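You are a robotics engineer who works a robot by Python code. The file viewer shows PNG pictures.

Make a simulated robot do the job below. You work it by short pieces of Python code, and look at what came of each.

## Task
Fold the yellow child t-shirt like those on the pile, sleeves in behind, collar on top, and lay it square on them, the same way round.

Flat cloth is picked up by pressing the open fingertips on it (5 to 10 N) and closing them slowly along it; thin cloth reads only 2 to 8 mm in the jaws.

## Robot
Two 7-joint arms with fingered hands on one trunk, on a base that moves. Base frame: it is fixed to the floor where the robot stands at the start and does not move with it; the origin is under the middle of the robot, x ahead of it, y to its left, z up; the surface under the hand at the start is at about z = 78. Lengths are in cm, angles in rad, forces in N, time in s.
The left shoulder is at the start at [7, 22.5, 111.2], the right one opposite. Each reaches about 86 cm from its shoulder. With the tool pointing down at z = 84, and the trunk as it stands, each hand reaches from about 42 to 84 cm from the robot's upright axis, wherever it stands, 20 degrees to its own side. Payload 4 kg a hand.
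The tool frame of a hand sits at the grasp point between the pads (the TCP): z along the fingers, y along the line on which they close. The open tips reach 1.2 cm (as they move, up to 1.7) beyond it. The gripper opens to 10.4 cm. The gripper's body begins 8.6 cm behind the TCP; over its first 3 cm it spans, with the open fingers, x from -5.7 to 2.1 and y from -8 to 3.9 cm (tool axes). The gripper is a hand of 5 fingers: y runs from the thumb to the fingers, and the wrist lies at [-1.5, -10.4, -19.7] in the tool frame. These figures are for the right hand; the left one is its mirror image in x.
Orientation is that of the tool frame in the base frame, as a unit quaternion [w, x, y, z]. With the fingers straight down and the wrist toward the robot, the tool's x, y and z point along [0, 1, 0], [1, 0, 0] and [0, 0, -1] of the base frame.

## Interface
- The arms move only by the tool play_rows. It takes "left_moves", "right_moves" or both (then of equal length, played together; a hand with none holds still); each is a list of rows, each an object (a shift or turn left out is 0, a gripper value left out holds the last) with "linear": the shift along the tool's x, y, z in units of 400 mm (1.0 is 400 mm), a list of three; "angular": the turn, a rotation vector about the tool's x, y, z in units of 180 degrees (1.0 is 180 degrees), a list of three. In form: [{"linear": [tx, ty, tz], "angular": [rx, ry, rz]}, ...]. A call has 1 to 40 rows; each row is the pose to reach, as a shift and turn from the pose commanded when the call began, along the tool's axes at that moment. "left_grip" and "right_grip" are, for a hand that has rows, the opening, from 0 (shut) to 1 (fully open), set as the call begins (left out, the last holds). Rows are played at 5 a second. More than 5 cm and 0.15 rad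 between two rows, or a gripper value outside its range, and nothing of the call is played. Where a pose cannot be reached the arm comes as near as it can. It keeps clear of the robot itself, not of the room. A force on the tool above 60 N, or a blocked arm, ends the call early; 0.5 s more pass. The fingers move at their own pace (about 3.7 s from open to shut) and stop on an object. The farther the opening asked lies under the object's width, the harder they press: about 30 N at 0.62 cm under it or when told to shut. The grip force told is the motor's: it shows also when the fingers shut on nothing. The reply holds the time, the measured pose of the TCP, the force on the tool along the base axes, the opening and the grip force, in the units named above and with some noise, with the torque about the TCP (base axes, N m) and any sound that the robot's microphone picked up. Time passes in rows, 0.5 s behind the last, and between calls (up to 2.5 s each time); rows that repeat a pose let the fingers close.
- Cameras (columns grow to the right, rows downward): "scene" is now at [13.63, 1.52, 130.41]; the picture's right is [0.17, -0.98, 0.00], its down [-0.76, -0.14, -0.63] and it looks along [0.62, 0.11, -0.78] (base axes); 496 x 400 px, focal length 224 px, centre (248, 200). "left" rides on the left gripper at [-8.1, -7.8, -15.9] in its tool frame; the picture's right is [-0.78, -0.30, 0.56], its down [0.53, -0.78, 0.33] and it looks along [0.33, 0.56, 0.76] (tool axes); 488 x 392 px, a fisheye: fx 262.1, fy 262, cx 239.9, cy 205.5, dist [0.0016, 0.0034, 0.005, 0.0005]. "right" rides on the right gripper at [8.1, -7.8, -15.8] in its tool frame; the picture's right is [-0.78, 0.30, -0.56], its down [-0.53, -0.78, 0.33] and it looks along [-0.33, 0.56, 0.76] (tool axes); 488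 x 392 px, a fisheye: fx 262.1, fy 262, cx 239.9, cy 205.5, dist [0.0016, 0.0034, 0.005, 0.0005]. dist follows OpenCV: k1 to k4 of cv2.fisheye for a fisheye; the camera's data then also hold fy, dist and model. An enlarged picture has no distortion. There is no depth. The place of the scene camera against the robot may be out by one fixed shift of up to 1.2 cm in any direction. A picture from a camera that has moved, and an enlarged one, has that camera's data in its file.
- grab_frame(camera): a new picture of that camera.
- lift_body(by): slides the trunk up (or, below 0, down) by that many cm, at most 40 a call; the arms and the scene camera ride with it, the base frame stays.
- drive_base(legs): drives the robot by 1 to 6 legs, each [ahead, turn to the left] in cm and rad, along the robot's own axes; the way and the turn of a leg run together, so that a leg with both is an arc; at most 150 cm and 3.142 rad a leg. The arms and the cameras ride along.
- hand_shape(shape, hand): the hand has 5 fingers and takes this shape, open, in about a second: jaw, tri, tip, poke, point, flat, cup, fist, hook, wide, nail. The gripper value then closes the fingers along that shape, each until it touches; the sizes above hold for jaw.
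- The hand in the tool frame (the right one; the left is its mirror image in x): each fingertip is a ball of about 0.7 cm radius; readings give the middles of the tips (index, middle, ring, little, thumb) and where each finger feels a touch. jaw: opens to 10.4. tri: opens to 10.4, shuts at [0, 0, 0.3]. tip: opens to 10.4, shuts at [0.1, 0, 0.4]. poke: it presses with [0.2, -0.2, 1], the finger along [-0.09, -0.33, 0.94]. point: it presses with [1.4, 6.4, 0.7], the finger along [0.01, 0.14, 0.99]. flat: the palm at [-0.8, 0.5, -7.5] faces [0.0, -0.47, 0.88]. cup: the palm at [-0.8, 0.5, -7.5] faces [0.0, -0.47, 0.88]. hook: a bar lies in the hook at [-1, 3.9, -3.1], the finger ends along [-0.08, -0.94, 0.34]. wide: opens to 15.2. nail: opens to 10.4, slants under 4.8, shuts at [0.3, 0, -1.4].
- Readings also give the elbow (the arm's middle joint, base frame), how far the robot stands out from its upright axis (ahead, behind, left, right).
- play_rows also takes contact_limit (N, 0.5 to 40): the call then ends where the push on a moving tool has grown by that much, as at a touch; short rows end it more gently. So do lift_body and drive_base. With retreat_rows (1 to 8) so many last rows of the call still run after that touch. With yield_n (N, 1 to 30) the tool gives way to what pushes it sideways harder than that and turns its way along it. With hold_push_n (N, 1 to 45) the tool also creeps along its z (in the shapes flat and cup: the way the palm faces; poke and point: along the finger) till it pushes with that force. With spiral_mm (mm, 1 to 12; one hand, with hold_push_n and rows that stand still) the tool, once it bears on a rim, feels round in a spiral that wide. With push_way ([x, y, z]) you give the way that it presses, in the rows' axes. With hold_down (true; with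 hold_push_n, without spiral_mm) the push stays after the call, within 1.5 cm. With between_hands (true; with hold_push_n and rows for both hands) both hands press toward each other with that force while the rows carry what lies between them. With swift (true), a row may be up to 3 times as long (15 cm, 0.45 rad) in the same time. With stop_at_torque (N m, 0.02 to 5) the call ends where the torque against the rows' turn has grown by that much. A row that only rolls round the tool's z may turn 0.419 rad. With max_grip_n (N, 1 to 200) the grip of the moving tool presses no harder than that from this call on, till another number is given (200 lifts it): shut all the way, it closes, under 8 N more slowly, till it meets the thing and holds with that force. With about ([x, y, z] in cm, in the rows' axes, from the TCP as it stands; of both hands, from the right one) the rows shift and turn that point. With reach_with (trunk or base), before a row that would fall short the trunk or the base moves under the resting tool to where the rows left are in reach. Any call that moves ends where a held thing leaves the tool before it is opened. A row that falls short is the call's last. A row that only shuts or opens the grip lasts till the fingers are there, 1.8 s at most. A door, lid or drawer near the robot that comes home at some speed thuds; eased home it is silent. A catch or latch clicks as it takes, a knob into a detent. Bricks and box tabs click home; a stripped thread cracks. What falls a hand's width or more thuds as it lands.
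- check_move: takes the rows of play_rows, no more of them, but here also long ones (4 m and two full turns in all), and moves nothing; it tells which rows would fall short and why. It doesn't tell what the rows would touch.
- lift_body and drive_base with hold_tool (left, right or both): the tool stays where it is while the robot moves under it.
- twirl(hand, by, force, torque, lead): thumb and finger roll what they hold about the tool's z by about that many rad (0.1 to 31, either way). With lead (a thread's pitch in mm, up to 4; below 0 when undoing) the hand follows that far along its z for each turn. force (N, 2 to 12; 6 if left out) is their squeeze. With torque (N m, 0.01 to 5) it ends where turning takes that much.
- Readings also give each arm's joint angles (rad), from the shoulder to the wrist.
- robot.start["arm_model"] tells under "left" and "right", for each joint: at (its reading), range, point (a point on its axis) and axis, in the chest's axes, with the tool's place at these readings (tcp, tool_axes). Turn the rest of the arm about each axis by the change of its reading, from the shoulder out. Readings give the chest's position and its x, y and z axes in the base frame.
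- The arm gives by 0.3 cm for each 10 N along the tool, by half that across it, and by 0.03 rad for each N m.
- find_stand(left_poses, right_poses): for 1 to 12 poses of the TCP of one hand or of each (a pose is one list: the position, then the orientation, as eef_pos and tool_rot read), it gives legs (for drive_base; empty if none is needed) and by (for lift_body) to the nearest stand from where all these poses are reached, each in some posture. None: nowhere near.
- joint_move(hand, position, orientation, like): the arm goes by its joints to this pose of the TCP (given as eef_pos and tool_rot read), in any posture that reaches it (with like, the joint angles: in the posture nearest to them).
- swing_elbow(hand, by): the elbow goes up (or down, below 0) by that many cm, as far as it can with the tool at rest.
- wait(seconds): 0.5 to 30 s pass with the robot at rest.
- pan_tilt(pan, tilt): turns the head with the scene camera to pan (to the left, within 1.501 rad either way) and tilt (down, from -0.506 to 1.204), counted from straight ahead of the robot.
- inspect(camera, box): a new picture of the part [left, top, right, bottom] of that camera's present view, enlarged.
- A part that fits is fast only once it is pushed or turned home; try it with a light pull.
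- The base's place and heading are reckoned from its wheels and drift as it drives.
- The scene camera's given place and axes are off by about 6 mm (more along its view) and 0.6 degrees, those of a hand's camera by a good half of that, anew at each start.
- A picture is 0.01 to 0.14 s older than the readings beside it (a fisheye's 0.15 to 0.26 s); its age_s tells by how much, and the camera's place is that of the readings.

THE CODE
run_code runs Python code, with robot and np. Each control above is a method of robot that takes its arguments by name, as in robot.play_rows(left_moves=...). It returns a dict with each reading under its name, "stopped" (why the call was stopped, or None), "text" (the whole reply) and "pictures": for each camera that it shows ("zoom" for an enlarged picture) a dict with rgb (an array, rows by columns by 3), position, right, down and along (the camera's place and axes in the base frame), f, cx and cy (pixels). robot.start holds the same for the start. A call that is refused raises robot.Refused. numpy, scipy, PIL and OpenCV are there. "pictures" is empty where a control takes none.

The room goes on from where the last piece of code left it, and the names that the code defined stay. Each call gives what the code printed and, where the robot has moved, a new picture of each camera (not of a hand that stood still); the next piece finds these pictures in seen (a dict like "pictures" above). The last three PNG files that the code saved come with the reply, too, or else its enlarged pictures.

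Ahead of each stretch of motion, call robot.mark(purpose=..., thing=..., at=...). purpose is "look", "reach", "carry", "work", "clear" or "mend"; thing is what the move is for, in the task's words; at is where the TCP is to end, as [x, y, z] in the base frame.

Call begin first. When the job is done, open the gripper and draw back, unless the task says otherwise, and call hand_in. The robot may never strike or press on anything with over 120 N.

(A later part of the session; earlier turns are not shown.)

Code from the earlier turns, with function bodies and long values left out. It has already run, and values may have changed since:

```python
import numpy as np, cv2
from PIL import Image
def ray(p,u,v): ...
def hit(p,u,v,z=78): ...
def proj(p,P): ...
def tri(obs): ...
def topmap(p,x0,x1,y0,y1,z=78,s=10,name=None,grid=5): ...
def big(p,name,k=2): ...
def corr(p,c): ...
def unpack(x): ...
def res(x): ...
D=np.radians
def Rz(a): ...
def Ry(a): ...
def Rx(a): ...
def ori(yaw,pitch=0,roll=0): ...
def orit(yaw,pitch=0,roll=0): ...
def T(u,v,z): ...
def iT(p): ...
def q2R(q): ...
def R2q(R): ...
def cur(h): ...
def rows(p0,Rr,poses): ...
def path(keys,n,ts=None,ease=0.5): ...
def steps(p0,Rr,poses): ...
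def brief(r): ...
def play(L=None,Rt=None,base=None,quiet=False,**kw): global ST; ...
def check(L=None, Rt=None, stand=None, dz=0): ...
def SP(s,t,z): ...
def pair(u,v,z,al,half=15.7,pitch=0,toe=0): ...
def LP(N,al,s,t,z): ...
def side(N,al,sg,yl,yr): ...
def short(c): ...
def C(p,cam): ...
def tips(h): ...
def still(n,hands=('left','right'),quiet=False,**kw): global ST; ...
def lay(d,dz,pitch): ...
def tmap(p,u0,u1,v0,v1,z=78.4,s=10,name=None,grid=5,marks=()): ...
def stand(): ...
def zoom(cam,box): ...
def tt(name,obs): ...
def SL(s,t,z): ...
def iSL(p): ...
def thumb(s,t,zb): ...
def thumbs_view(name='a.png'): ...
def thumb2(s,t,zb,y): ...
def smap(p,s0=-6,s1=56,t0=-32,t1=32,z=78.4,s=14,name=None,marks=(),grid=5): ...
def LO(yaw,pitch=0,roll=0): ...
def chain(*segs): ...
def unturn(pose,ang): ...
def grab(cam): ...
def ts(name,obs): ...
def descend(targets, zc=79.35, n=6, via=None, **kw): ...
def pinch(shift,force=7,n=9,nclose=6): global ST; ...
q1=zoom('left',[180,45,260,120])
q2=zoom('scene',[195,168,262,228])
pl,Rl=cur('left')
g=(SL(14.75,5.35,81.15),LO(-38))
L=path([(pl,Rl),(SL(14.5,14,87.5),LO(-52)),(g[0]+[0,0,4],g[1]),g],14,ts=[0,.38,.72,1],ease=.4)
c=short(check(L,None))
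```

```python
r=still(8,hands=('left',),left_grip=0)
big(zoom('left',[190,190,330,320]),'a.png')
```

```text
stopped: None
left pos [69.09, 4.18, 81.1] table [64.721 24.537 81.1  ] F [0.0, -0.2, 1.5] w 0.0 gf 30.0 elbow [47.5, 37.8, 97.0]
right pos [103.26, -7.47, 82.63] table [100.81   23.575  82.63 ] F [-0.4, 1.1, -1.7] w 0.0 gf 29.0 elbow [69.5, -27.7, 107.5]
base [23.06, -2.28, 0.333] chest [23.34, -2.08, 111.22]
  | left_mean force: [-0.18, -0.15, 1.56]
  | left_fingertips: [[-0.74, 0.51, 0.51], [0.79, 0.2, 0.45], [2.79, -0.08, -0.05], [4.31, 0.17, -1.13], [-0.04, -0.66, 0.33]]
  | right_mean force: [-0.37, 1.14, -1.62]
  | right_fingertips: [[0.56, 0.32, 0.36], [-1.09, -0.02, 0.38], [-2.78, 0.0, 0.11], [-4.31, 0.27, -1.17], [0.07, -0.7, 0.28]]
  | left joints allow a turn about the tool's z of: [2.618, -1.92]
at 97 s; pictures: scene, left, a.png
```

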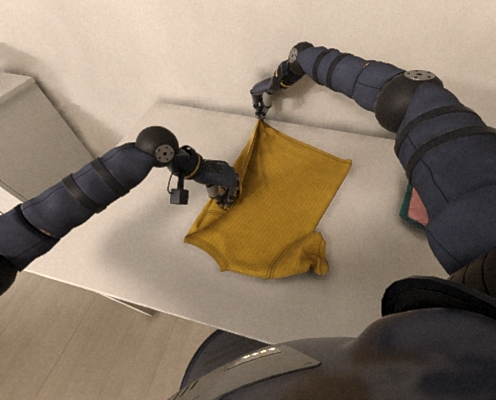

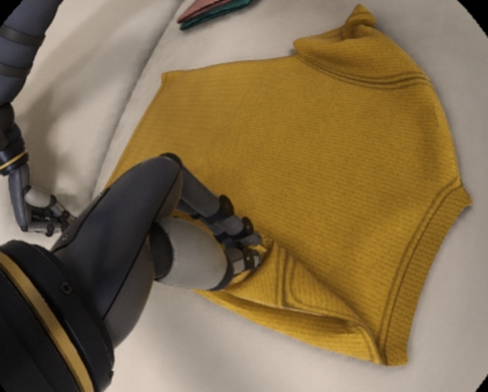

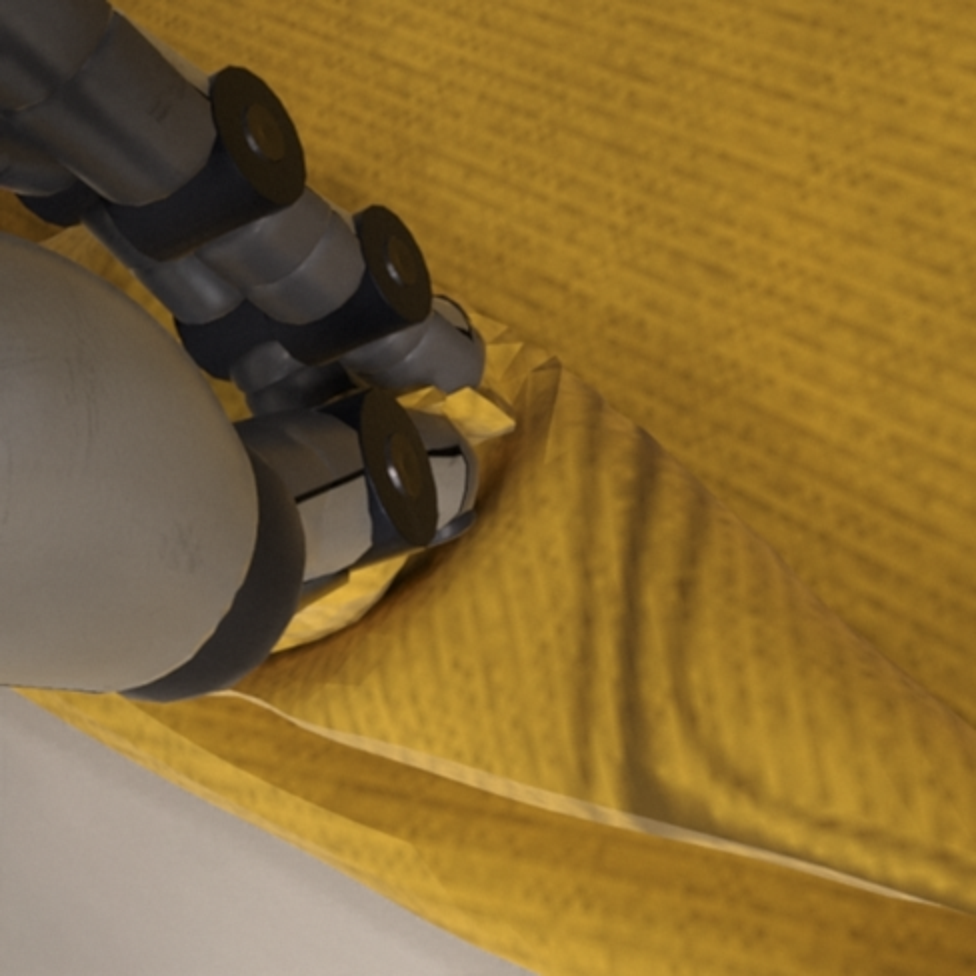

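```python
pl,Rl=cur('left')
uL=[(SL(14,7,87),LO(-38)),(SL(13.2,14.5,91),LO(-38)),(SL(13,22,89),LO(-38)),(SL(13,25.8,85),LO(-38))]
L=path([(pl,Rl)]+uL,15,ts=[0,.22,.52,.8,1])
c=short(check(L,None));print(c,steps(pl,Rl,L))
robot.mark(purpose='mend',thing='pull the left sleeve of the yellow t-shirt straight',at=uL[-1][0].tolist())
if 'every row' in c:
    r=play(L,None)
    sc=zoom('scene',[135,110,365,295]);big(sc,'b.png');smap(sc,name='a.png',z=78.5)
```

```text
every row is in reach (np.float64(2.6249877572128293), 0.0008526876452632141)
stopped: None
left pos [80.01, 21.4, 85.01] table [70.027 44.225 85.01 ] F [-2.2, 0.0, 3.2] w 0.0 gf 29.7 elbow [48.8, 39.2, 101.5]
right pos [103.27, -7.46, 82.63] table [100.817  23.587  82.63 ] F [-0.4, 1.4, -1.5] w 0.0 gf 29.9 elbow [69.5, -27.7, 107.6]
base [23.06, -2.28, 0.333] chest [23.36, -2.08, 111.32]
  | left_fingertips: [[-0.74, 0.51, 0.51], [0.79, 0.2, 0.45], [2.79, -0.08, -0.05], [4.31, 0.17, -1.13], [-0.04, -0.66, 0.33]]
  | right_fingertips: [[0.56, 0.32, 0.36], [-1.09, -0.02, 0.38], [-2.78, 0.0, 0.11], [-4.31, 0.27, -1.17], [0.07, -0.7, 0.28]]
  | left joints allow a turn about the tool's z of: [0.698, -3.491]
at 101 s; pictures: scene, left, b.png, a.png
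```

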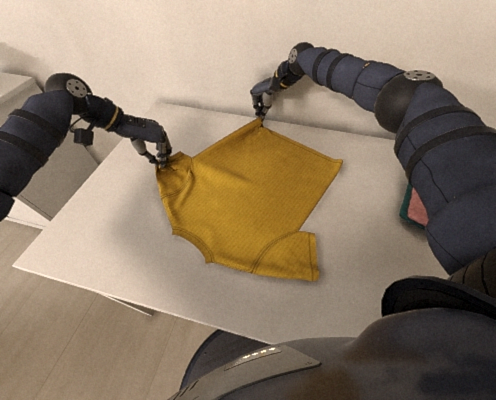

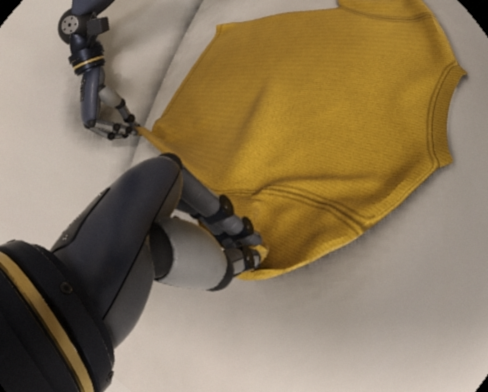

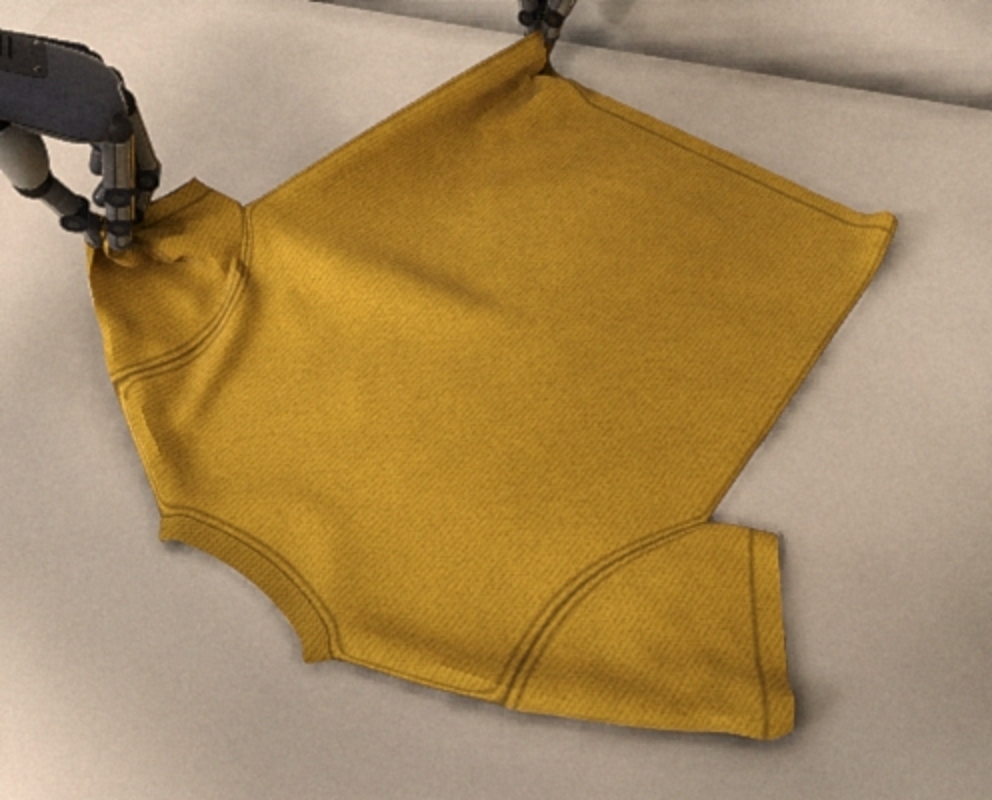

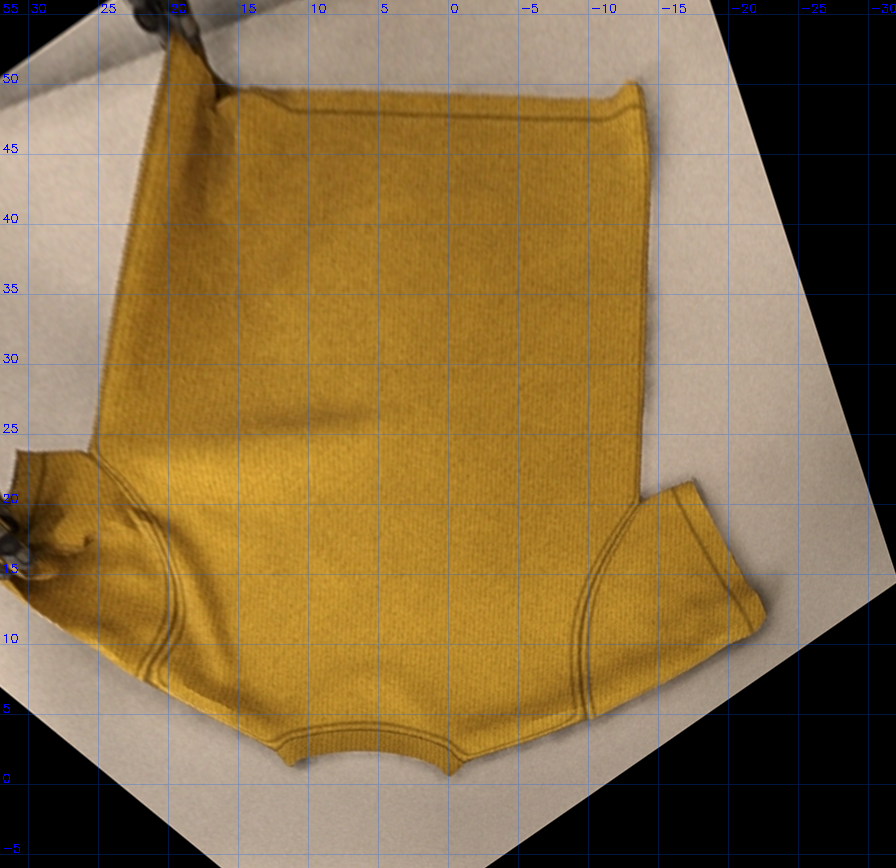

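```python
q1=zoom('left',[190,160,380,320]);q2=zoom('scene',[140,140,207,200]);q3=zoom('right',[130,200,270,330])
big(q1,'a.png');big(q2,'b.png');big(q3,'c.png')
```

```text
at 101 s; pictures: a.png, b.png, c.png
```

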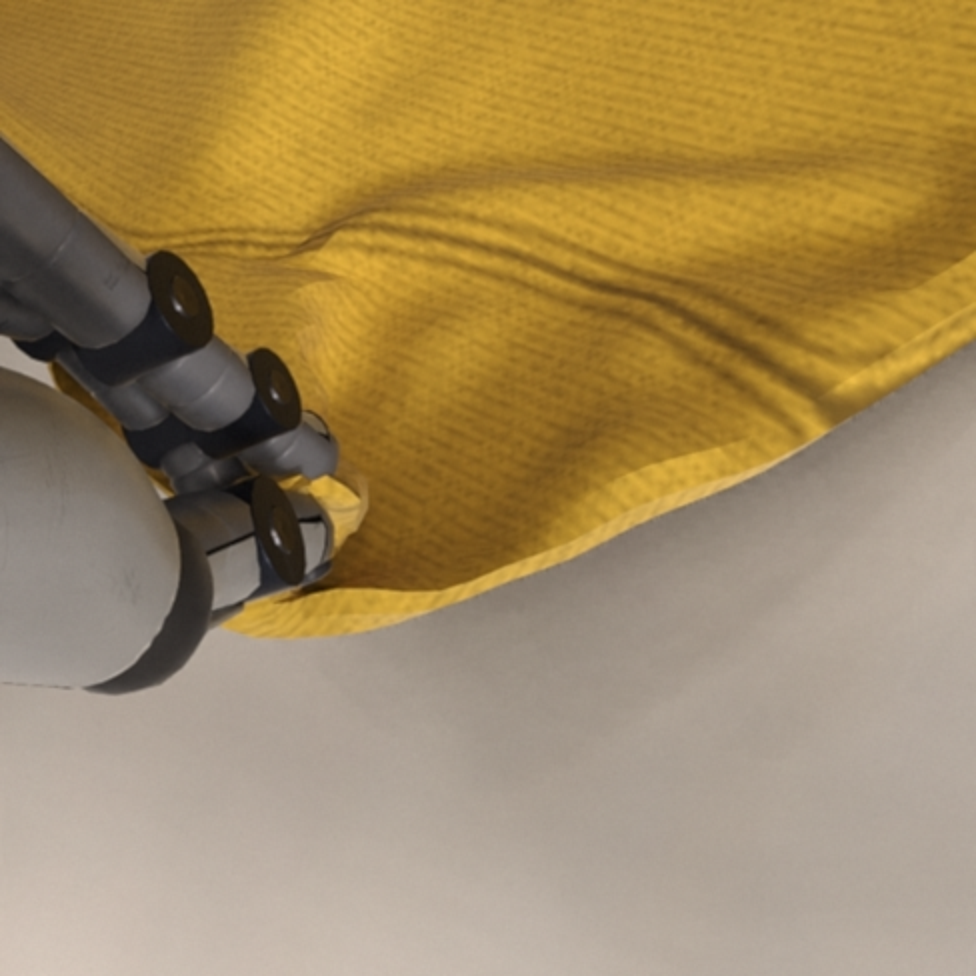

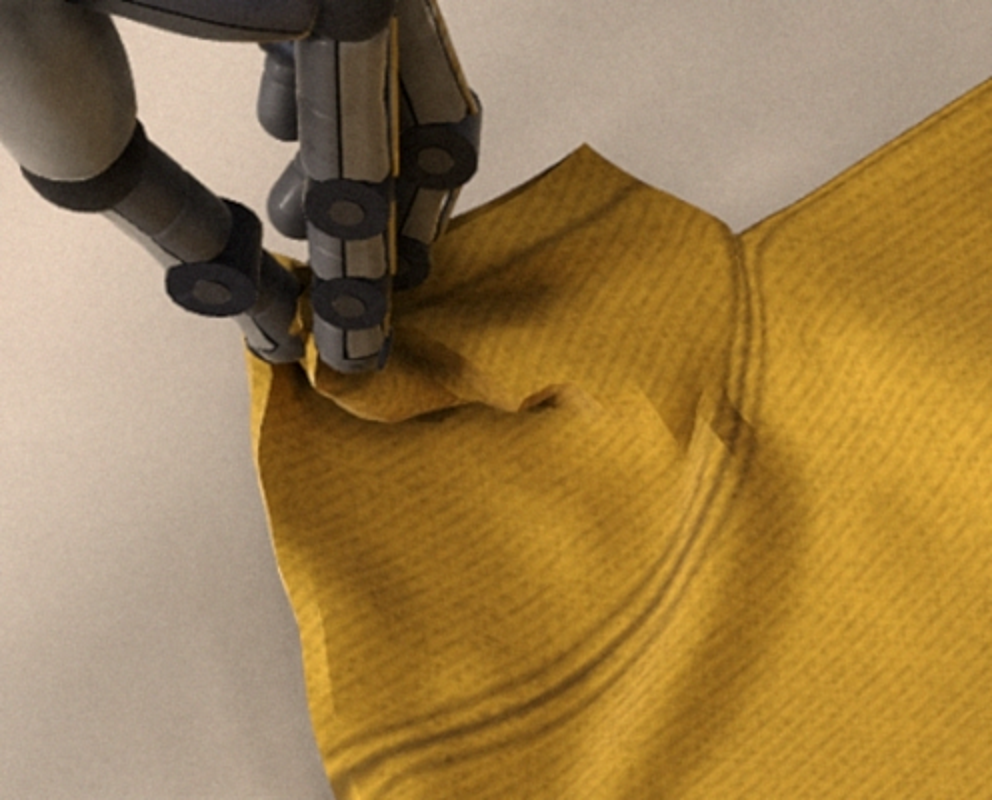

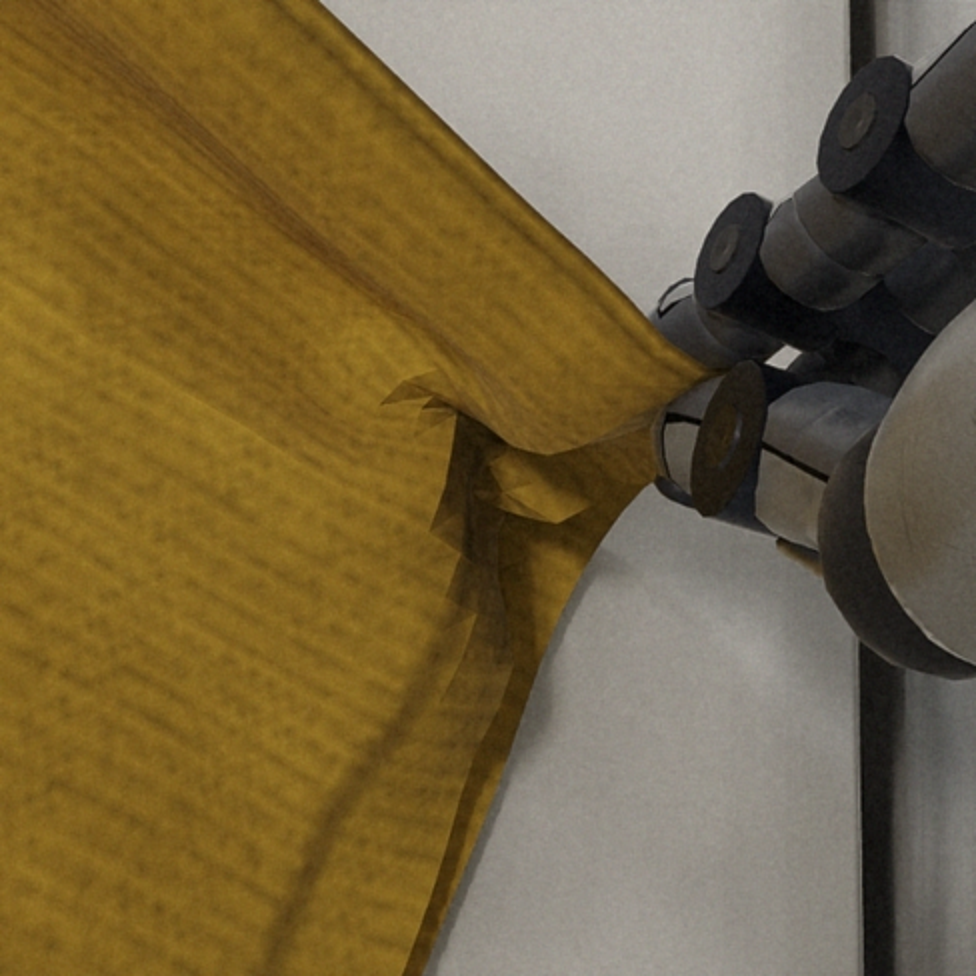

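```python
pl,Rl=cur('left');pr,Rr=cur('right')
kL=[(pl,Rl),(SL(12.6,21.5,87.2),LO(-28,0,3)),(SL(12.3,15.3,88.3),LO(-10,0,13)),(SL(12.1,8.8,86.3),LO(8,0,25)),(SL(12,4.0,81.2),LO(20,0,33))]
kR=[(pr,Rr),(SL(48.9,15.8,83.3),LO(90,3)),(SL(48.8,13.3,84),LO(89,16)),(SL(48.7,10,83),LO(88,33)),(SL(48.6,7.6,80.9),LO(88,47))]
tsx=[0,.2,.46,.73,1]
L=path(kL,17,ts=tsx);Rt=path(kR,17,ts=tsx)
c=check(L,Rt);print(c['text'],steps(pl,Rl,L),steps(pr,Rr,Rt))
robot.mark(purpose='work',thing='fold the left side and sleeve of the yellow t-shirt in',at=kL[-1][0].tolist())
if 'every row' in c['text']:
    r=play(L,Rt)
    sc=zoom('scene',[135,110,365,295]);big(sc,'b.png');smap(sc,name='a.png',z=79.0)
    big(zoom('left',[170,150,400,392]),'c.png')
```

```text
every row is in reach
left fingertips at the last pose, as now bent (base frame): [[66.5, 4.3, 80.4], [66.6, 5.5, 81.3], [66.7, 7.0, 82.7], [67.2, 7.5, 84.6], [65.5, 5.0, 80.9]]
right fingertips at the last pose, as now bent (base frame): [[97.1, -13.8, 80.9], [98.3, -15.0, 80.6], [99.5, -16.3, 80.8], [100.1, -17.9, 81.9], [97.1, -14.8, 80.2]] (np.float64(1.9118884235471036), 0.10262317195988778) (np.float64(0.9860257940624314), 0.0808849159888654)
stopped: None
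left pos [66.14, 4.71, 81.26] table [61.747 24.165 81.26 ] F [0.6, -1.7, 5.2] w 0.0 gf 29.9 elbow [51.0, 29.6, 96.29]
right pos [97.3, -14.61, 80.89] table [97.243 14.986 80.89 ] F [-1.1, 1.0, -2.2] w 0.0 gf 29.9 elbow [55.4, -41.0, 92.1]
base [23.06, -2.28, 0.333] chest [23.35, -2.09, 111.18]
  | left_fingertips: [[-0.74, 0.51, 0.51], [0.81, 0.4, 0.37], [2.79, -0.08, -0.05], [4.31, 0.17, -1.13], [-0.12, -0.61, 0.28]]
  | right_fingertips: [[0.6, 0.19, 0.42], [-1.09, -0.02, 0.38], [-2.78, 0.0, 0.11], [-4.31, 0.27, -1.17], [0.07, -0.7, 0.28]]
  | left joints allow a turn about the tool's z of: [2.618, -0.698]
  | right joints allow a turn about the tool's z of: [0.873, -2.094]
at 104 s; pictures: scene, right, left, b.png, a.png, c.png
```

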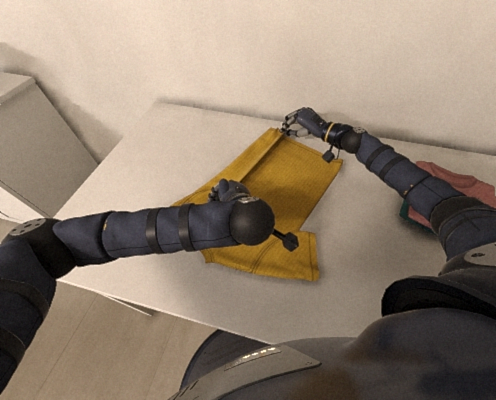

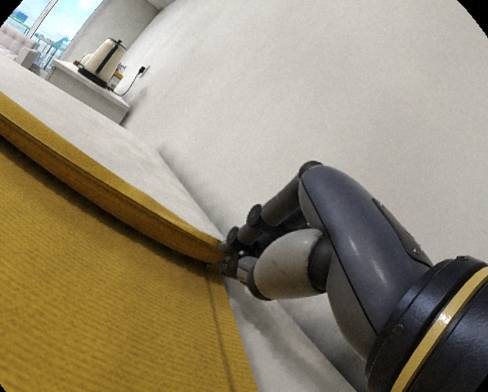

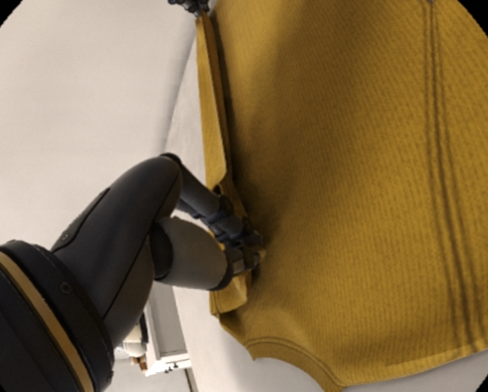

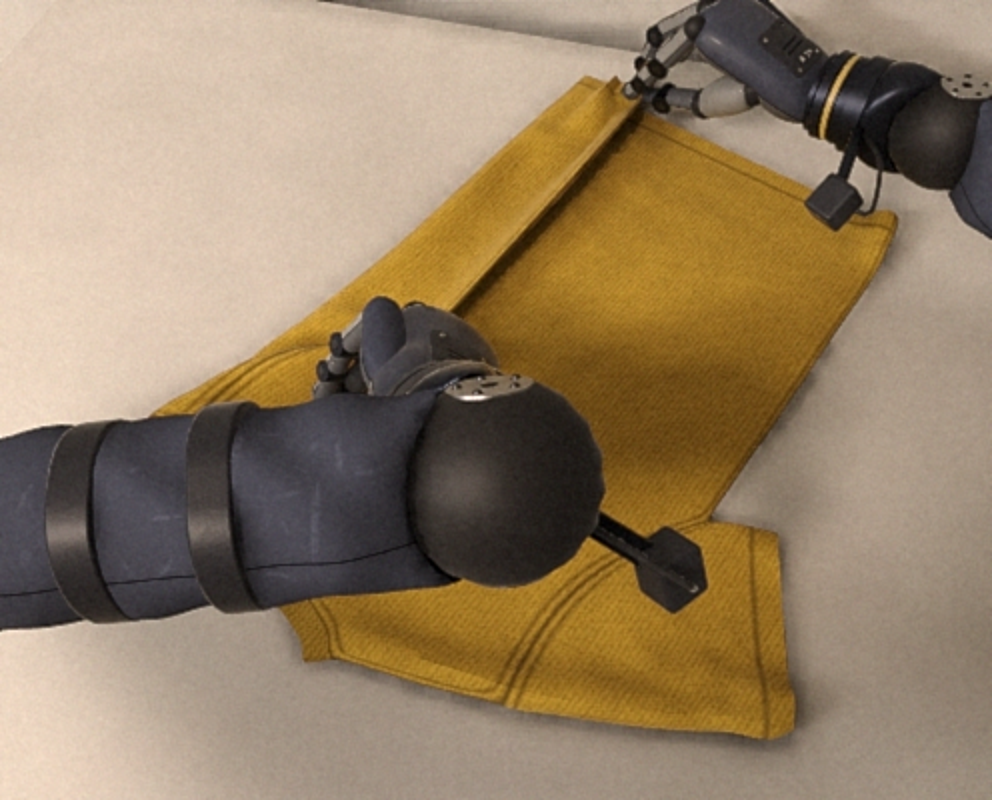

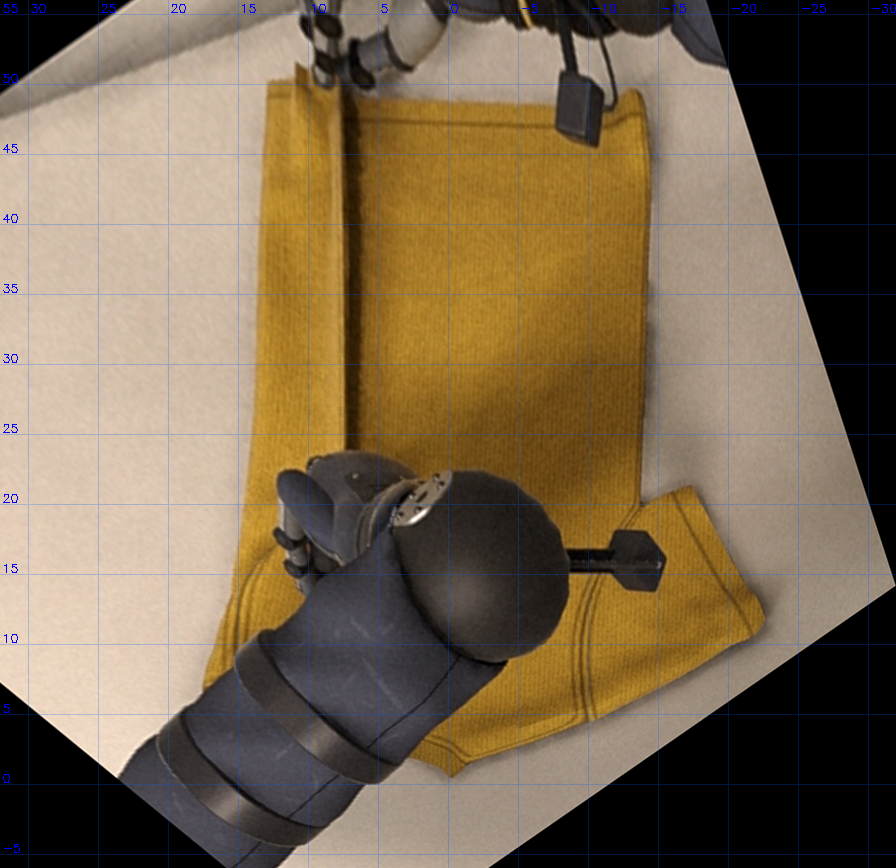

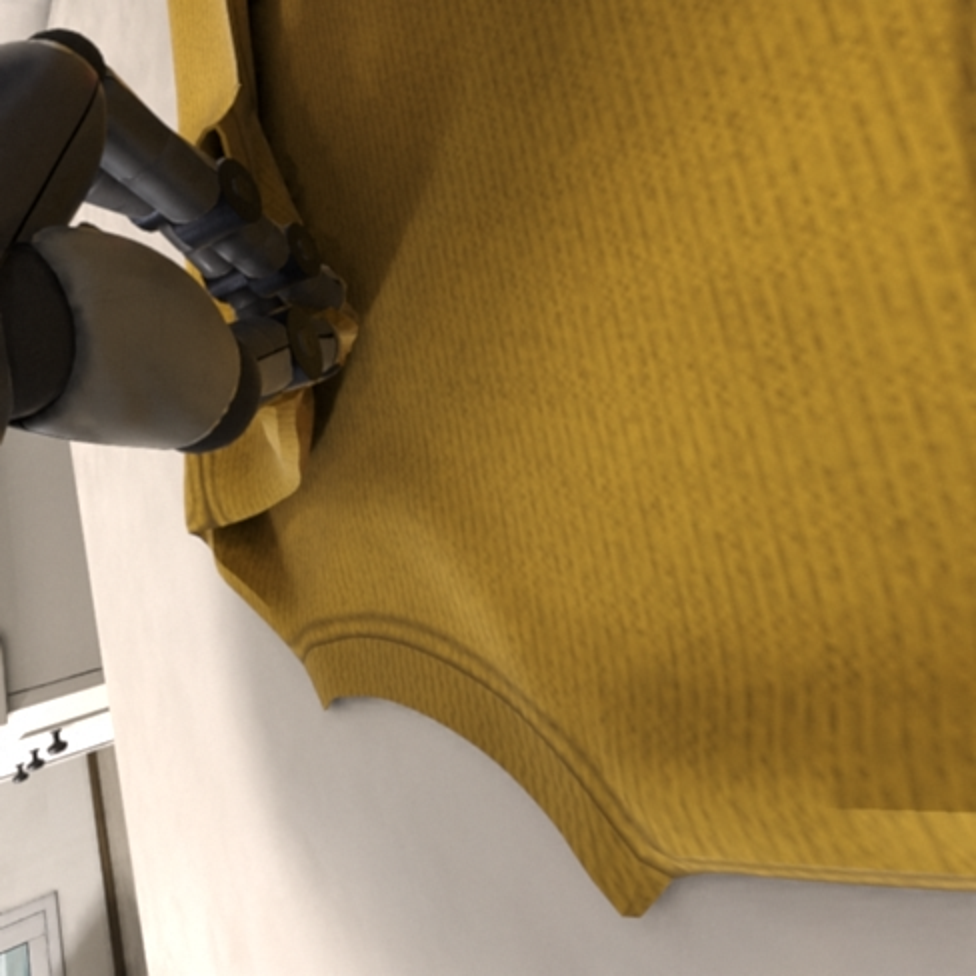

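```python
q1=zoom('left',[170,150,400,392])
for uv in [(188,532),(203,535),(218,568),(300,655),(328,708),(640,915)]:
    print(uv,[iSL(hit(q1,uv[0]/2,uv[1]/2,z)) for z in (78.4,79.5,80.5,81.5)])
for uv in [(150,415),(200,390),(255,355)]:
    print('scene',uv,[iSL(hit(sc,uv[0]/2,uv[1]/2,z)) for z in (79.5,80.5,81.5)])
```

```text
(188, 532) [array([ 5.705, 22.061, 78.4  ]), array([ 6.105, 18.797, 79.5  ]), array([ 6.469, 15.829, 80.5  ]), array([ 6.833, 12.862, 81.5  ])]
(203, 535) [array([ 5.692, 20.163, 78.4  ]), array([ 6.093, 17.075, 79.5  ]), array([ 6.458, 14.267, 80.5  ]), array([ 6.823, 11.458, 81.5  ])]
(218, 568) [array([ 4.529, 18.851, 78.4  ]), array([ 5.038, 15.883, 79.5  ]), array([ 5.5  , 13.186, 80.5  ]), array([ 5.963, 10.488, 81.5  ])]
(300, 655) [array([ 2.527, 12.299, 78.4  ]), array([ 3.221,  9.937, 79.5  ]), array([ 3.852,  7.789, 80.5  ]), array([ 4.483,  5.642, 81.5  ])]
(328, 708) [array([ 1.335, 10.851, 78.4  ]), array([ 2.14 ,  8.623, 79.5  ]), array([ 2.871,  6.597, 80.5  ]), array([ 3.602,  4.571, 81.5  ])]
(640, 915) [array([ 0.569, -0.337, 78.4  ]), array([ 1.444, -1.531, 79.5  ]), array([ 2.239, -2.617, 80.5  ]), array([ 3.035, -3.703, 81.5  ])]
scene (150, 415) [array([ 6.584, 17.11 , 79.5  ]), array([ 6.274, 16.401, 80.5  ]), array([ 5.963, 15.692, 81.5  ])]
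scene (200, 390) [array([ 9.645, 15.945, 79.5  ]), array([ 9.272, 15.26 , 80.5  ]), array([ 8.899, 14.575, 81.5  ])]
scene (255, 355) [array([13.584, 15.014, 79.5  ]), array([13.13 , 14.348, 80.5  ]), array([12.677, 13.682, 81.5  ])]
at 104 s; pictures: 211_zoom.png
```

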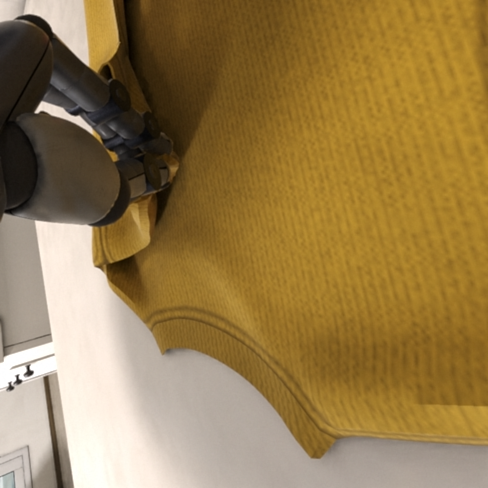

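```python
pl,Rl=cur('left');pr,Rr=cur('right')
e=(SL(14.2,2.0,80.9),LO(22,0,35))
robot.mark(purpose='work',thing='fold the left side and sleeve of the yellow t-shirt in',at=e[0].tolist())
L=path([(pl,Rl),e],4)
r=play(L,None,quiet=True)
sc=zoom('scene',[135,110,365,295]);smap(sc,name='a.png',z=79.5)
q1=zoom('left',[170,150,400,392]);big(q1,'c.png')
def rightfold(yl,yl2,pl2,yr,pr2):
    L=[(SL(12.3,-20,86),LO(yl)),(SL(12.3,-20,79.3),LO(yl)),(SL(12.3,-15,88),LO(yl)),(SL(12.3,-4.7,91),LO((yl+yl2)/2,pl2/2)),(SL(13,9.5,81.5),LO(yl2,pl2))]
    Rt=[(SL(48,-13,86),LO(yr)),(SL(48,-13,79.3),LO(yr)),(SL(48,-11,82),LO(yr)),(SL(48,-6.5,84),LO(yr,pr2/2)),(SL(48,-0.5,80.5),LO(yr,pr2))]
    return L,Rt
u0,hd0=stand()
for d in (0,-5,-10):
  for hd in (12,22,32):
    m=D((hd0+hd)/2);st=(u0[0]+d*np.cos(m),u0[1]+d*np.sin(m),hd)
    print(d,hd,short(check(*rightfold(-60,-80,35,80,-15),stand=st)))
```

```text
0 12 every row is in reach
0 22 every row is in reach
0 32 every row is in reach
-5 12 right hand would fall short: row 5 (row 5: the arm is stretched; short by 2.9 cm and 0.052 rad; no clear posture reaches the last pose from here; it does with the base 10
-5 22 every row is in reach
-5 32 every row is in reach
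-10 12 right hand would fall short: row 4, 5 (row 4: the arm is stretched; short by 2.1 cm and 0.07 rad; no clear posture reaches the last pose from here; it does with the base 
-10 22 left hand would fall short: row 5 (row 5: the arm is stretched; short by 1.1 cm and 0.017 rad; the last pose is in reach with the trunk moved by -5.0 cm; with reach_with  || right hand would fall short: row 5 (row 5: the arm is stretched; short by 3.9 cm and 0.087 rad; no clear posture reaches the last pose from here; it does with the base 10
-10 32 left hand would fall short: row 5 (row 5: the arm is stretched; short by 4.6 cm and 0.087 rad; no clear posture reaches the last pose from here; it does with the base 10.
at 106 s; pictures: scene, left, a.png, c.png
```

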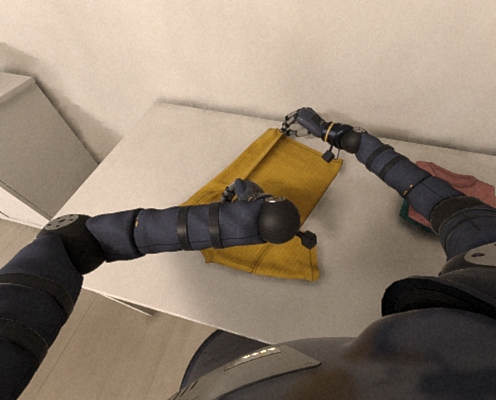

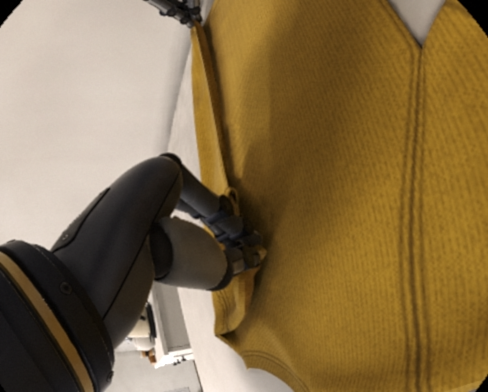

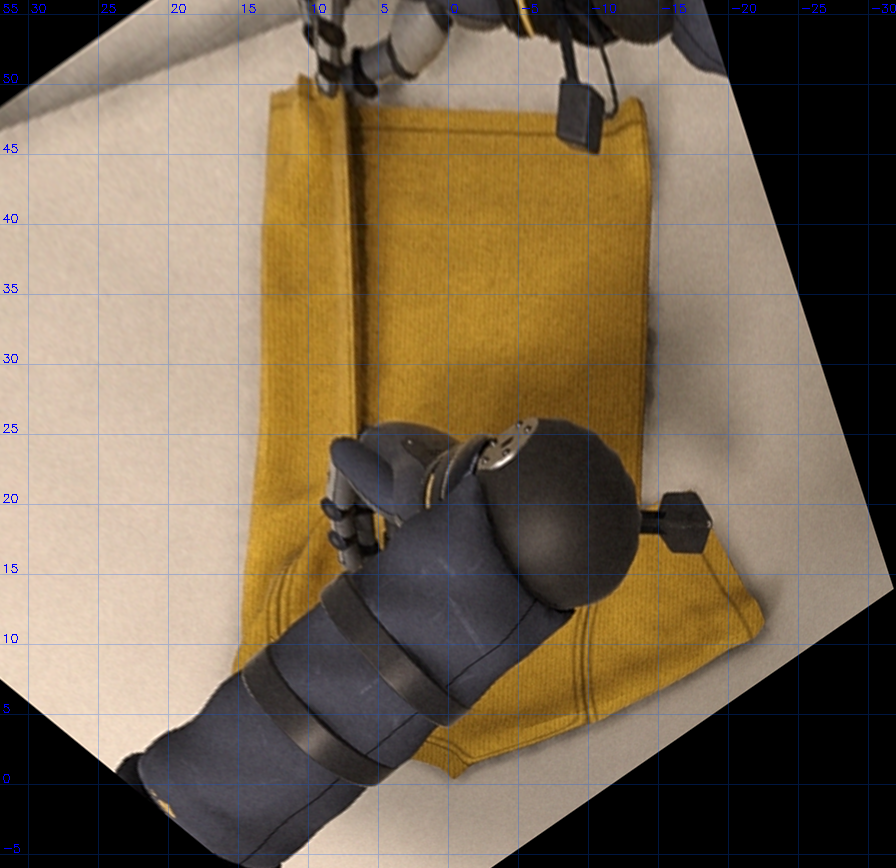

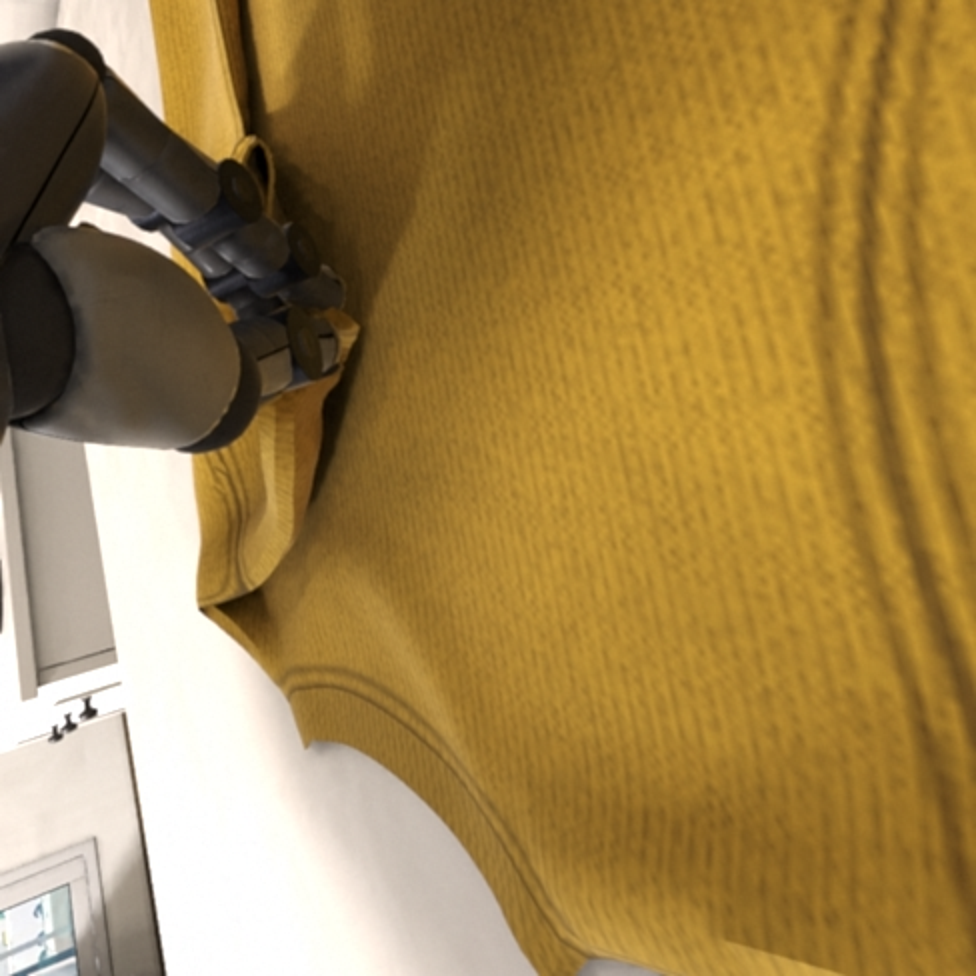

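```python
print(short(check(*rightfold(-60,-80,35,80,-15))))
pl,Rl=cur('left');pr,Rr=cur('right')
eL=(SL(14,-8,94),LO(-35));eR=(SL(47.5,-11,87),LO(82))
robot.mark(purpose='clear',thing='left flap of the yellow t-shirt',at=eL[0].tolist())
L=[(pl,Rl)]*3+path([(pl,Rl),(SL(14.7,0.3,81.6),Rl),(SL(15,-2.5,85),LO(14,0,28)),eL],14,ts=[0,.2,.45,1],ease=.3)
Rt=[(pr,Rr)]*3+path([(pr,Rr),(SL(48.6,5.5,81.4),Rr),(SL(48.5,1.5,84),LO(87,38)),eR],14,ts=[0,.2,.45,1],ease=.3)
c=short(check(L,Rt));print(c,steps(pl,Rl,L),steps(pr,Rr,Rt))
if 'every row' in c:
    r=play(L,Rt,left_grip=0.25,right_grip=0.25)
    sc=zoom('scene',[135,110,365,295]);big(sc,'b.png');smap(sc,name='a.png',z=79.0)
```

```text
every row is in reach
every row is in reach (np.float64(1.604785425330653), 0.14559461252562095) (np.float64(1.8050655298283245), 0.09960961278495863)
stopped: None
left pos [60.4, -5.95, 94.04] table [59.437 12.281 94.04 ] F [0.5, 1.7, 1.4] w 2.65 gf 0.1 elbow [52.4, 32.8, 102.6]
right pos [85.07, -28.76, 86.94] table [89.774 -2.161 86.94 ] F [1.5, 1.9, -0.4] w 2.59 gf 0.0 elbow [51.09, -51.1, 109.6]
base [23.06, -2.28, 0.333] chest [23.33, -2.09, 111.2]
  | left_fingertips: [[-0.59, 2.01, 0.37], [1.17, 2.06, 0.37], [2.7, 2.02, -0.1], [4.33, 2.22, -1.18], [-0.03, -2.11, 0.36]]
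  | right_fingertips: [[0.64, 1.99, 0.43], [-1.17, 2.04, 0.35], [-2.69, 1.96, 0.08], [-4.28, 2.18, -1.17], [-0.01, -2.14, 0.27]]
  | left joints allow a turn about the tool's z of: [1.92, -2.094]
  | right joints allow a turn about the tool's z of: [3.142, -2.618]
at 110 s; pictures: scene, right, left, b.png, a.png
```

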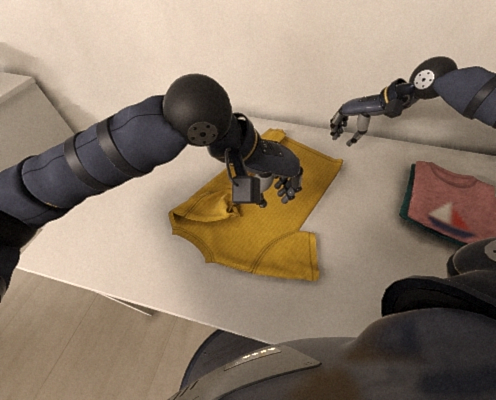

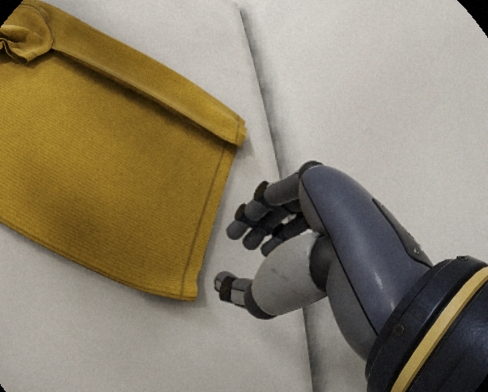

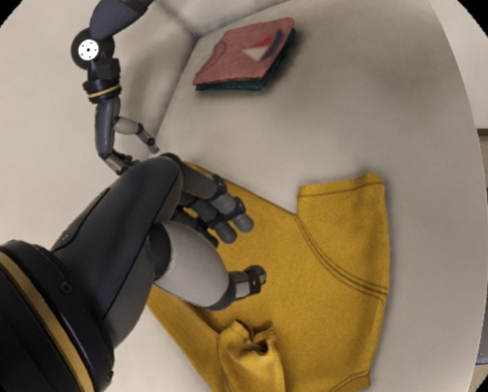

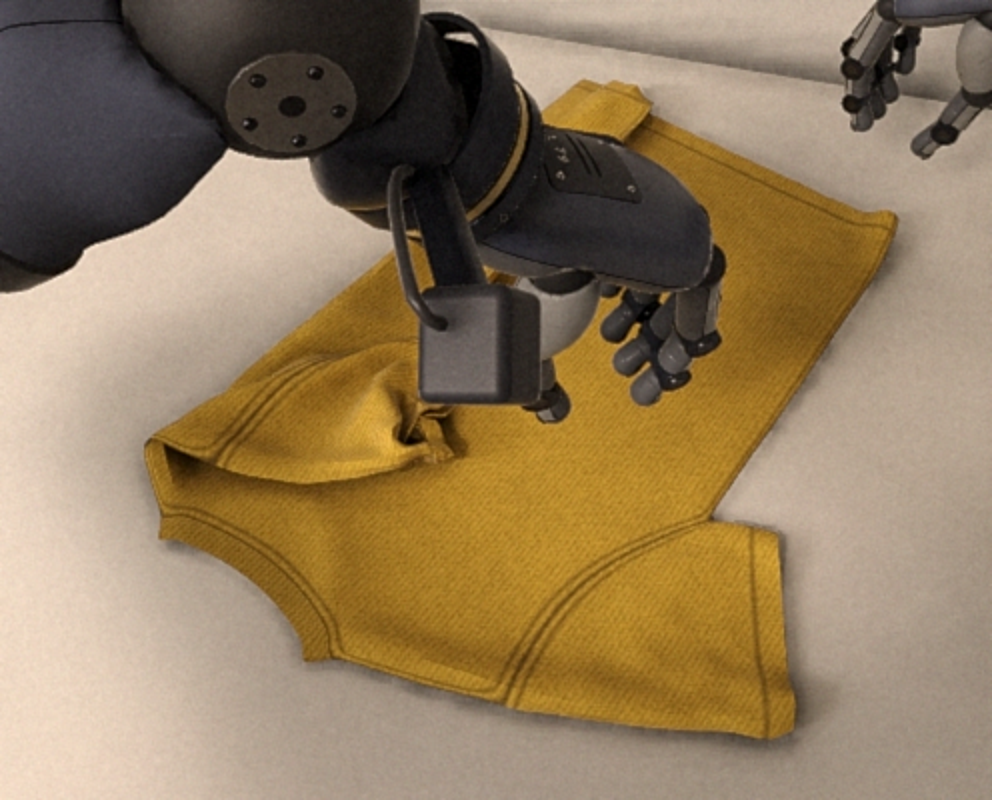

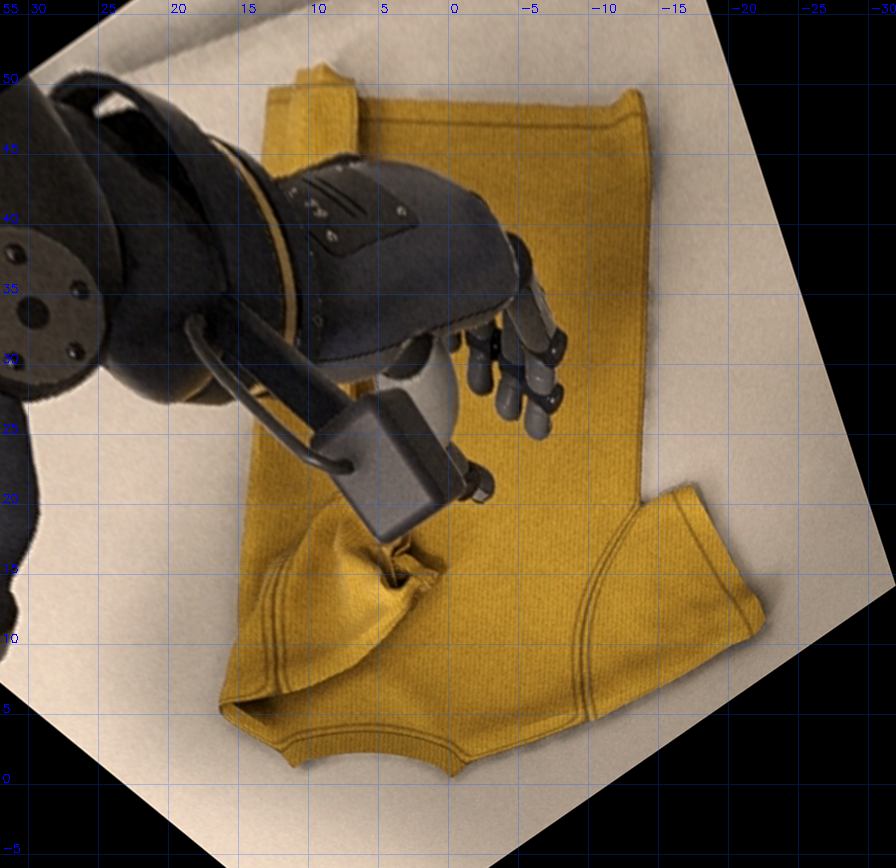

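```python
Hl,Hr=C(seen['left'],'left'),C(seen['right'],'right')
q1=zoom('left',[285,160,405,250]);q2=zoom('right',[150,255,220,320]);q3=zoom('scene',[305,135,372,190]);q4=zoom('scene',[275,225,342,290])
Image.fromarray(np.hstack([smap(q1,3,27,-27,-7,s=30,grid=2),smap(q4,3,27,-27,-7,s=30,grid=2)])).save('a.png')
big(q2,'b.png');big(q3,'c.png')
```

```text
at 110 s; pictures: a.png, b.png, c.png
```

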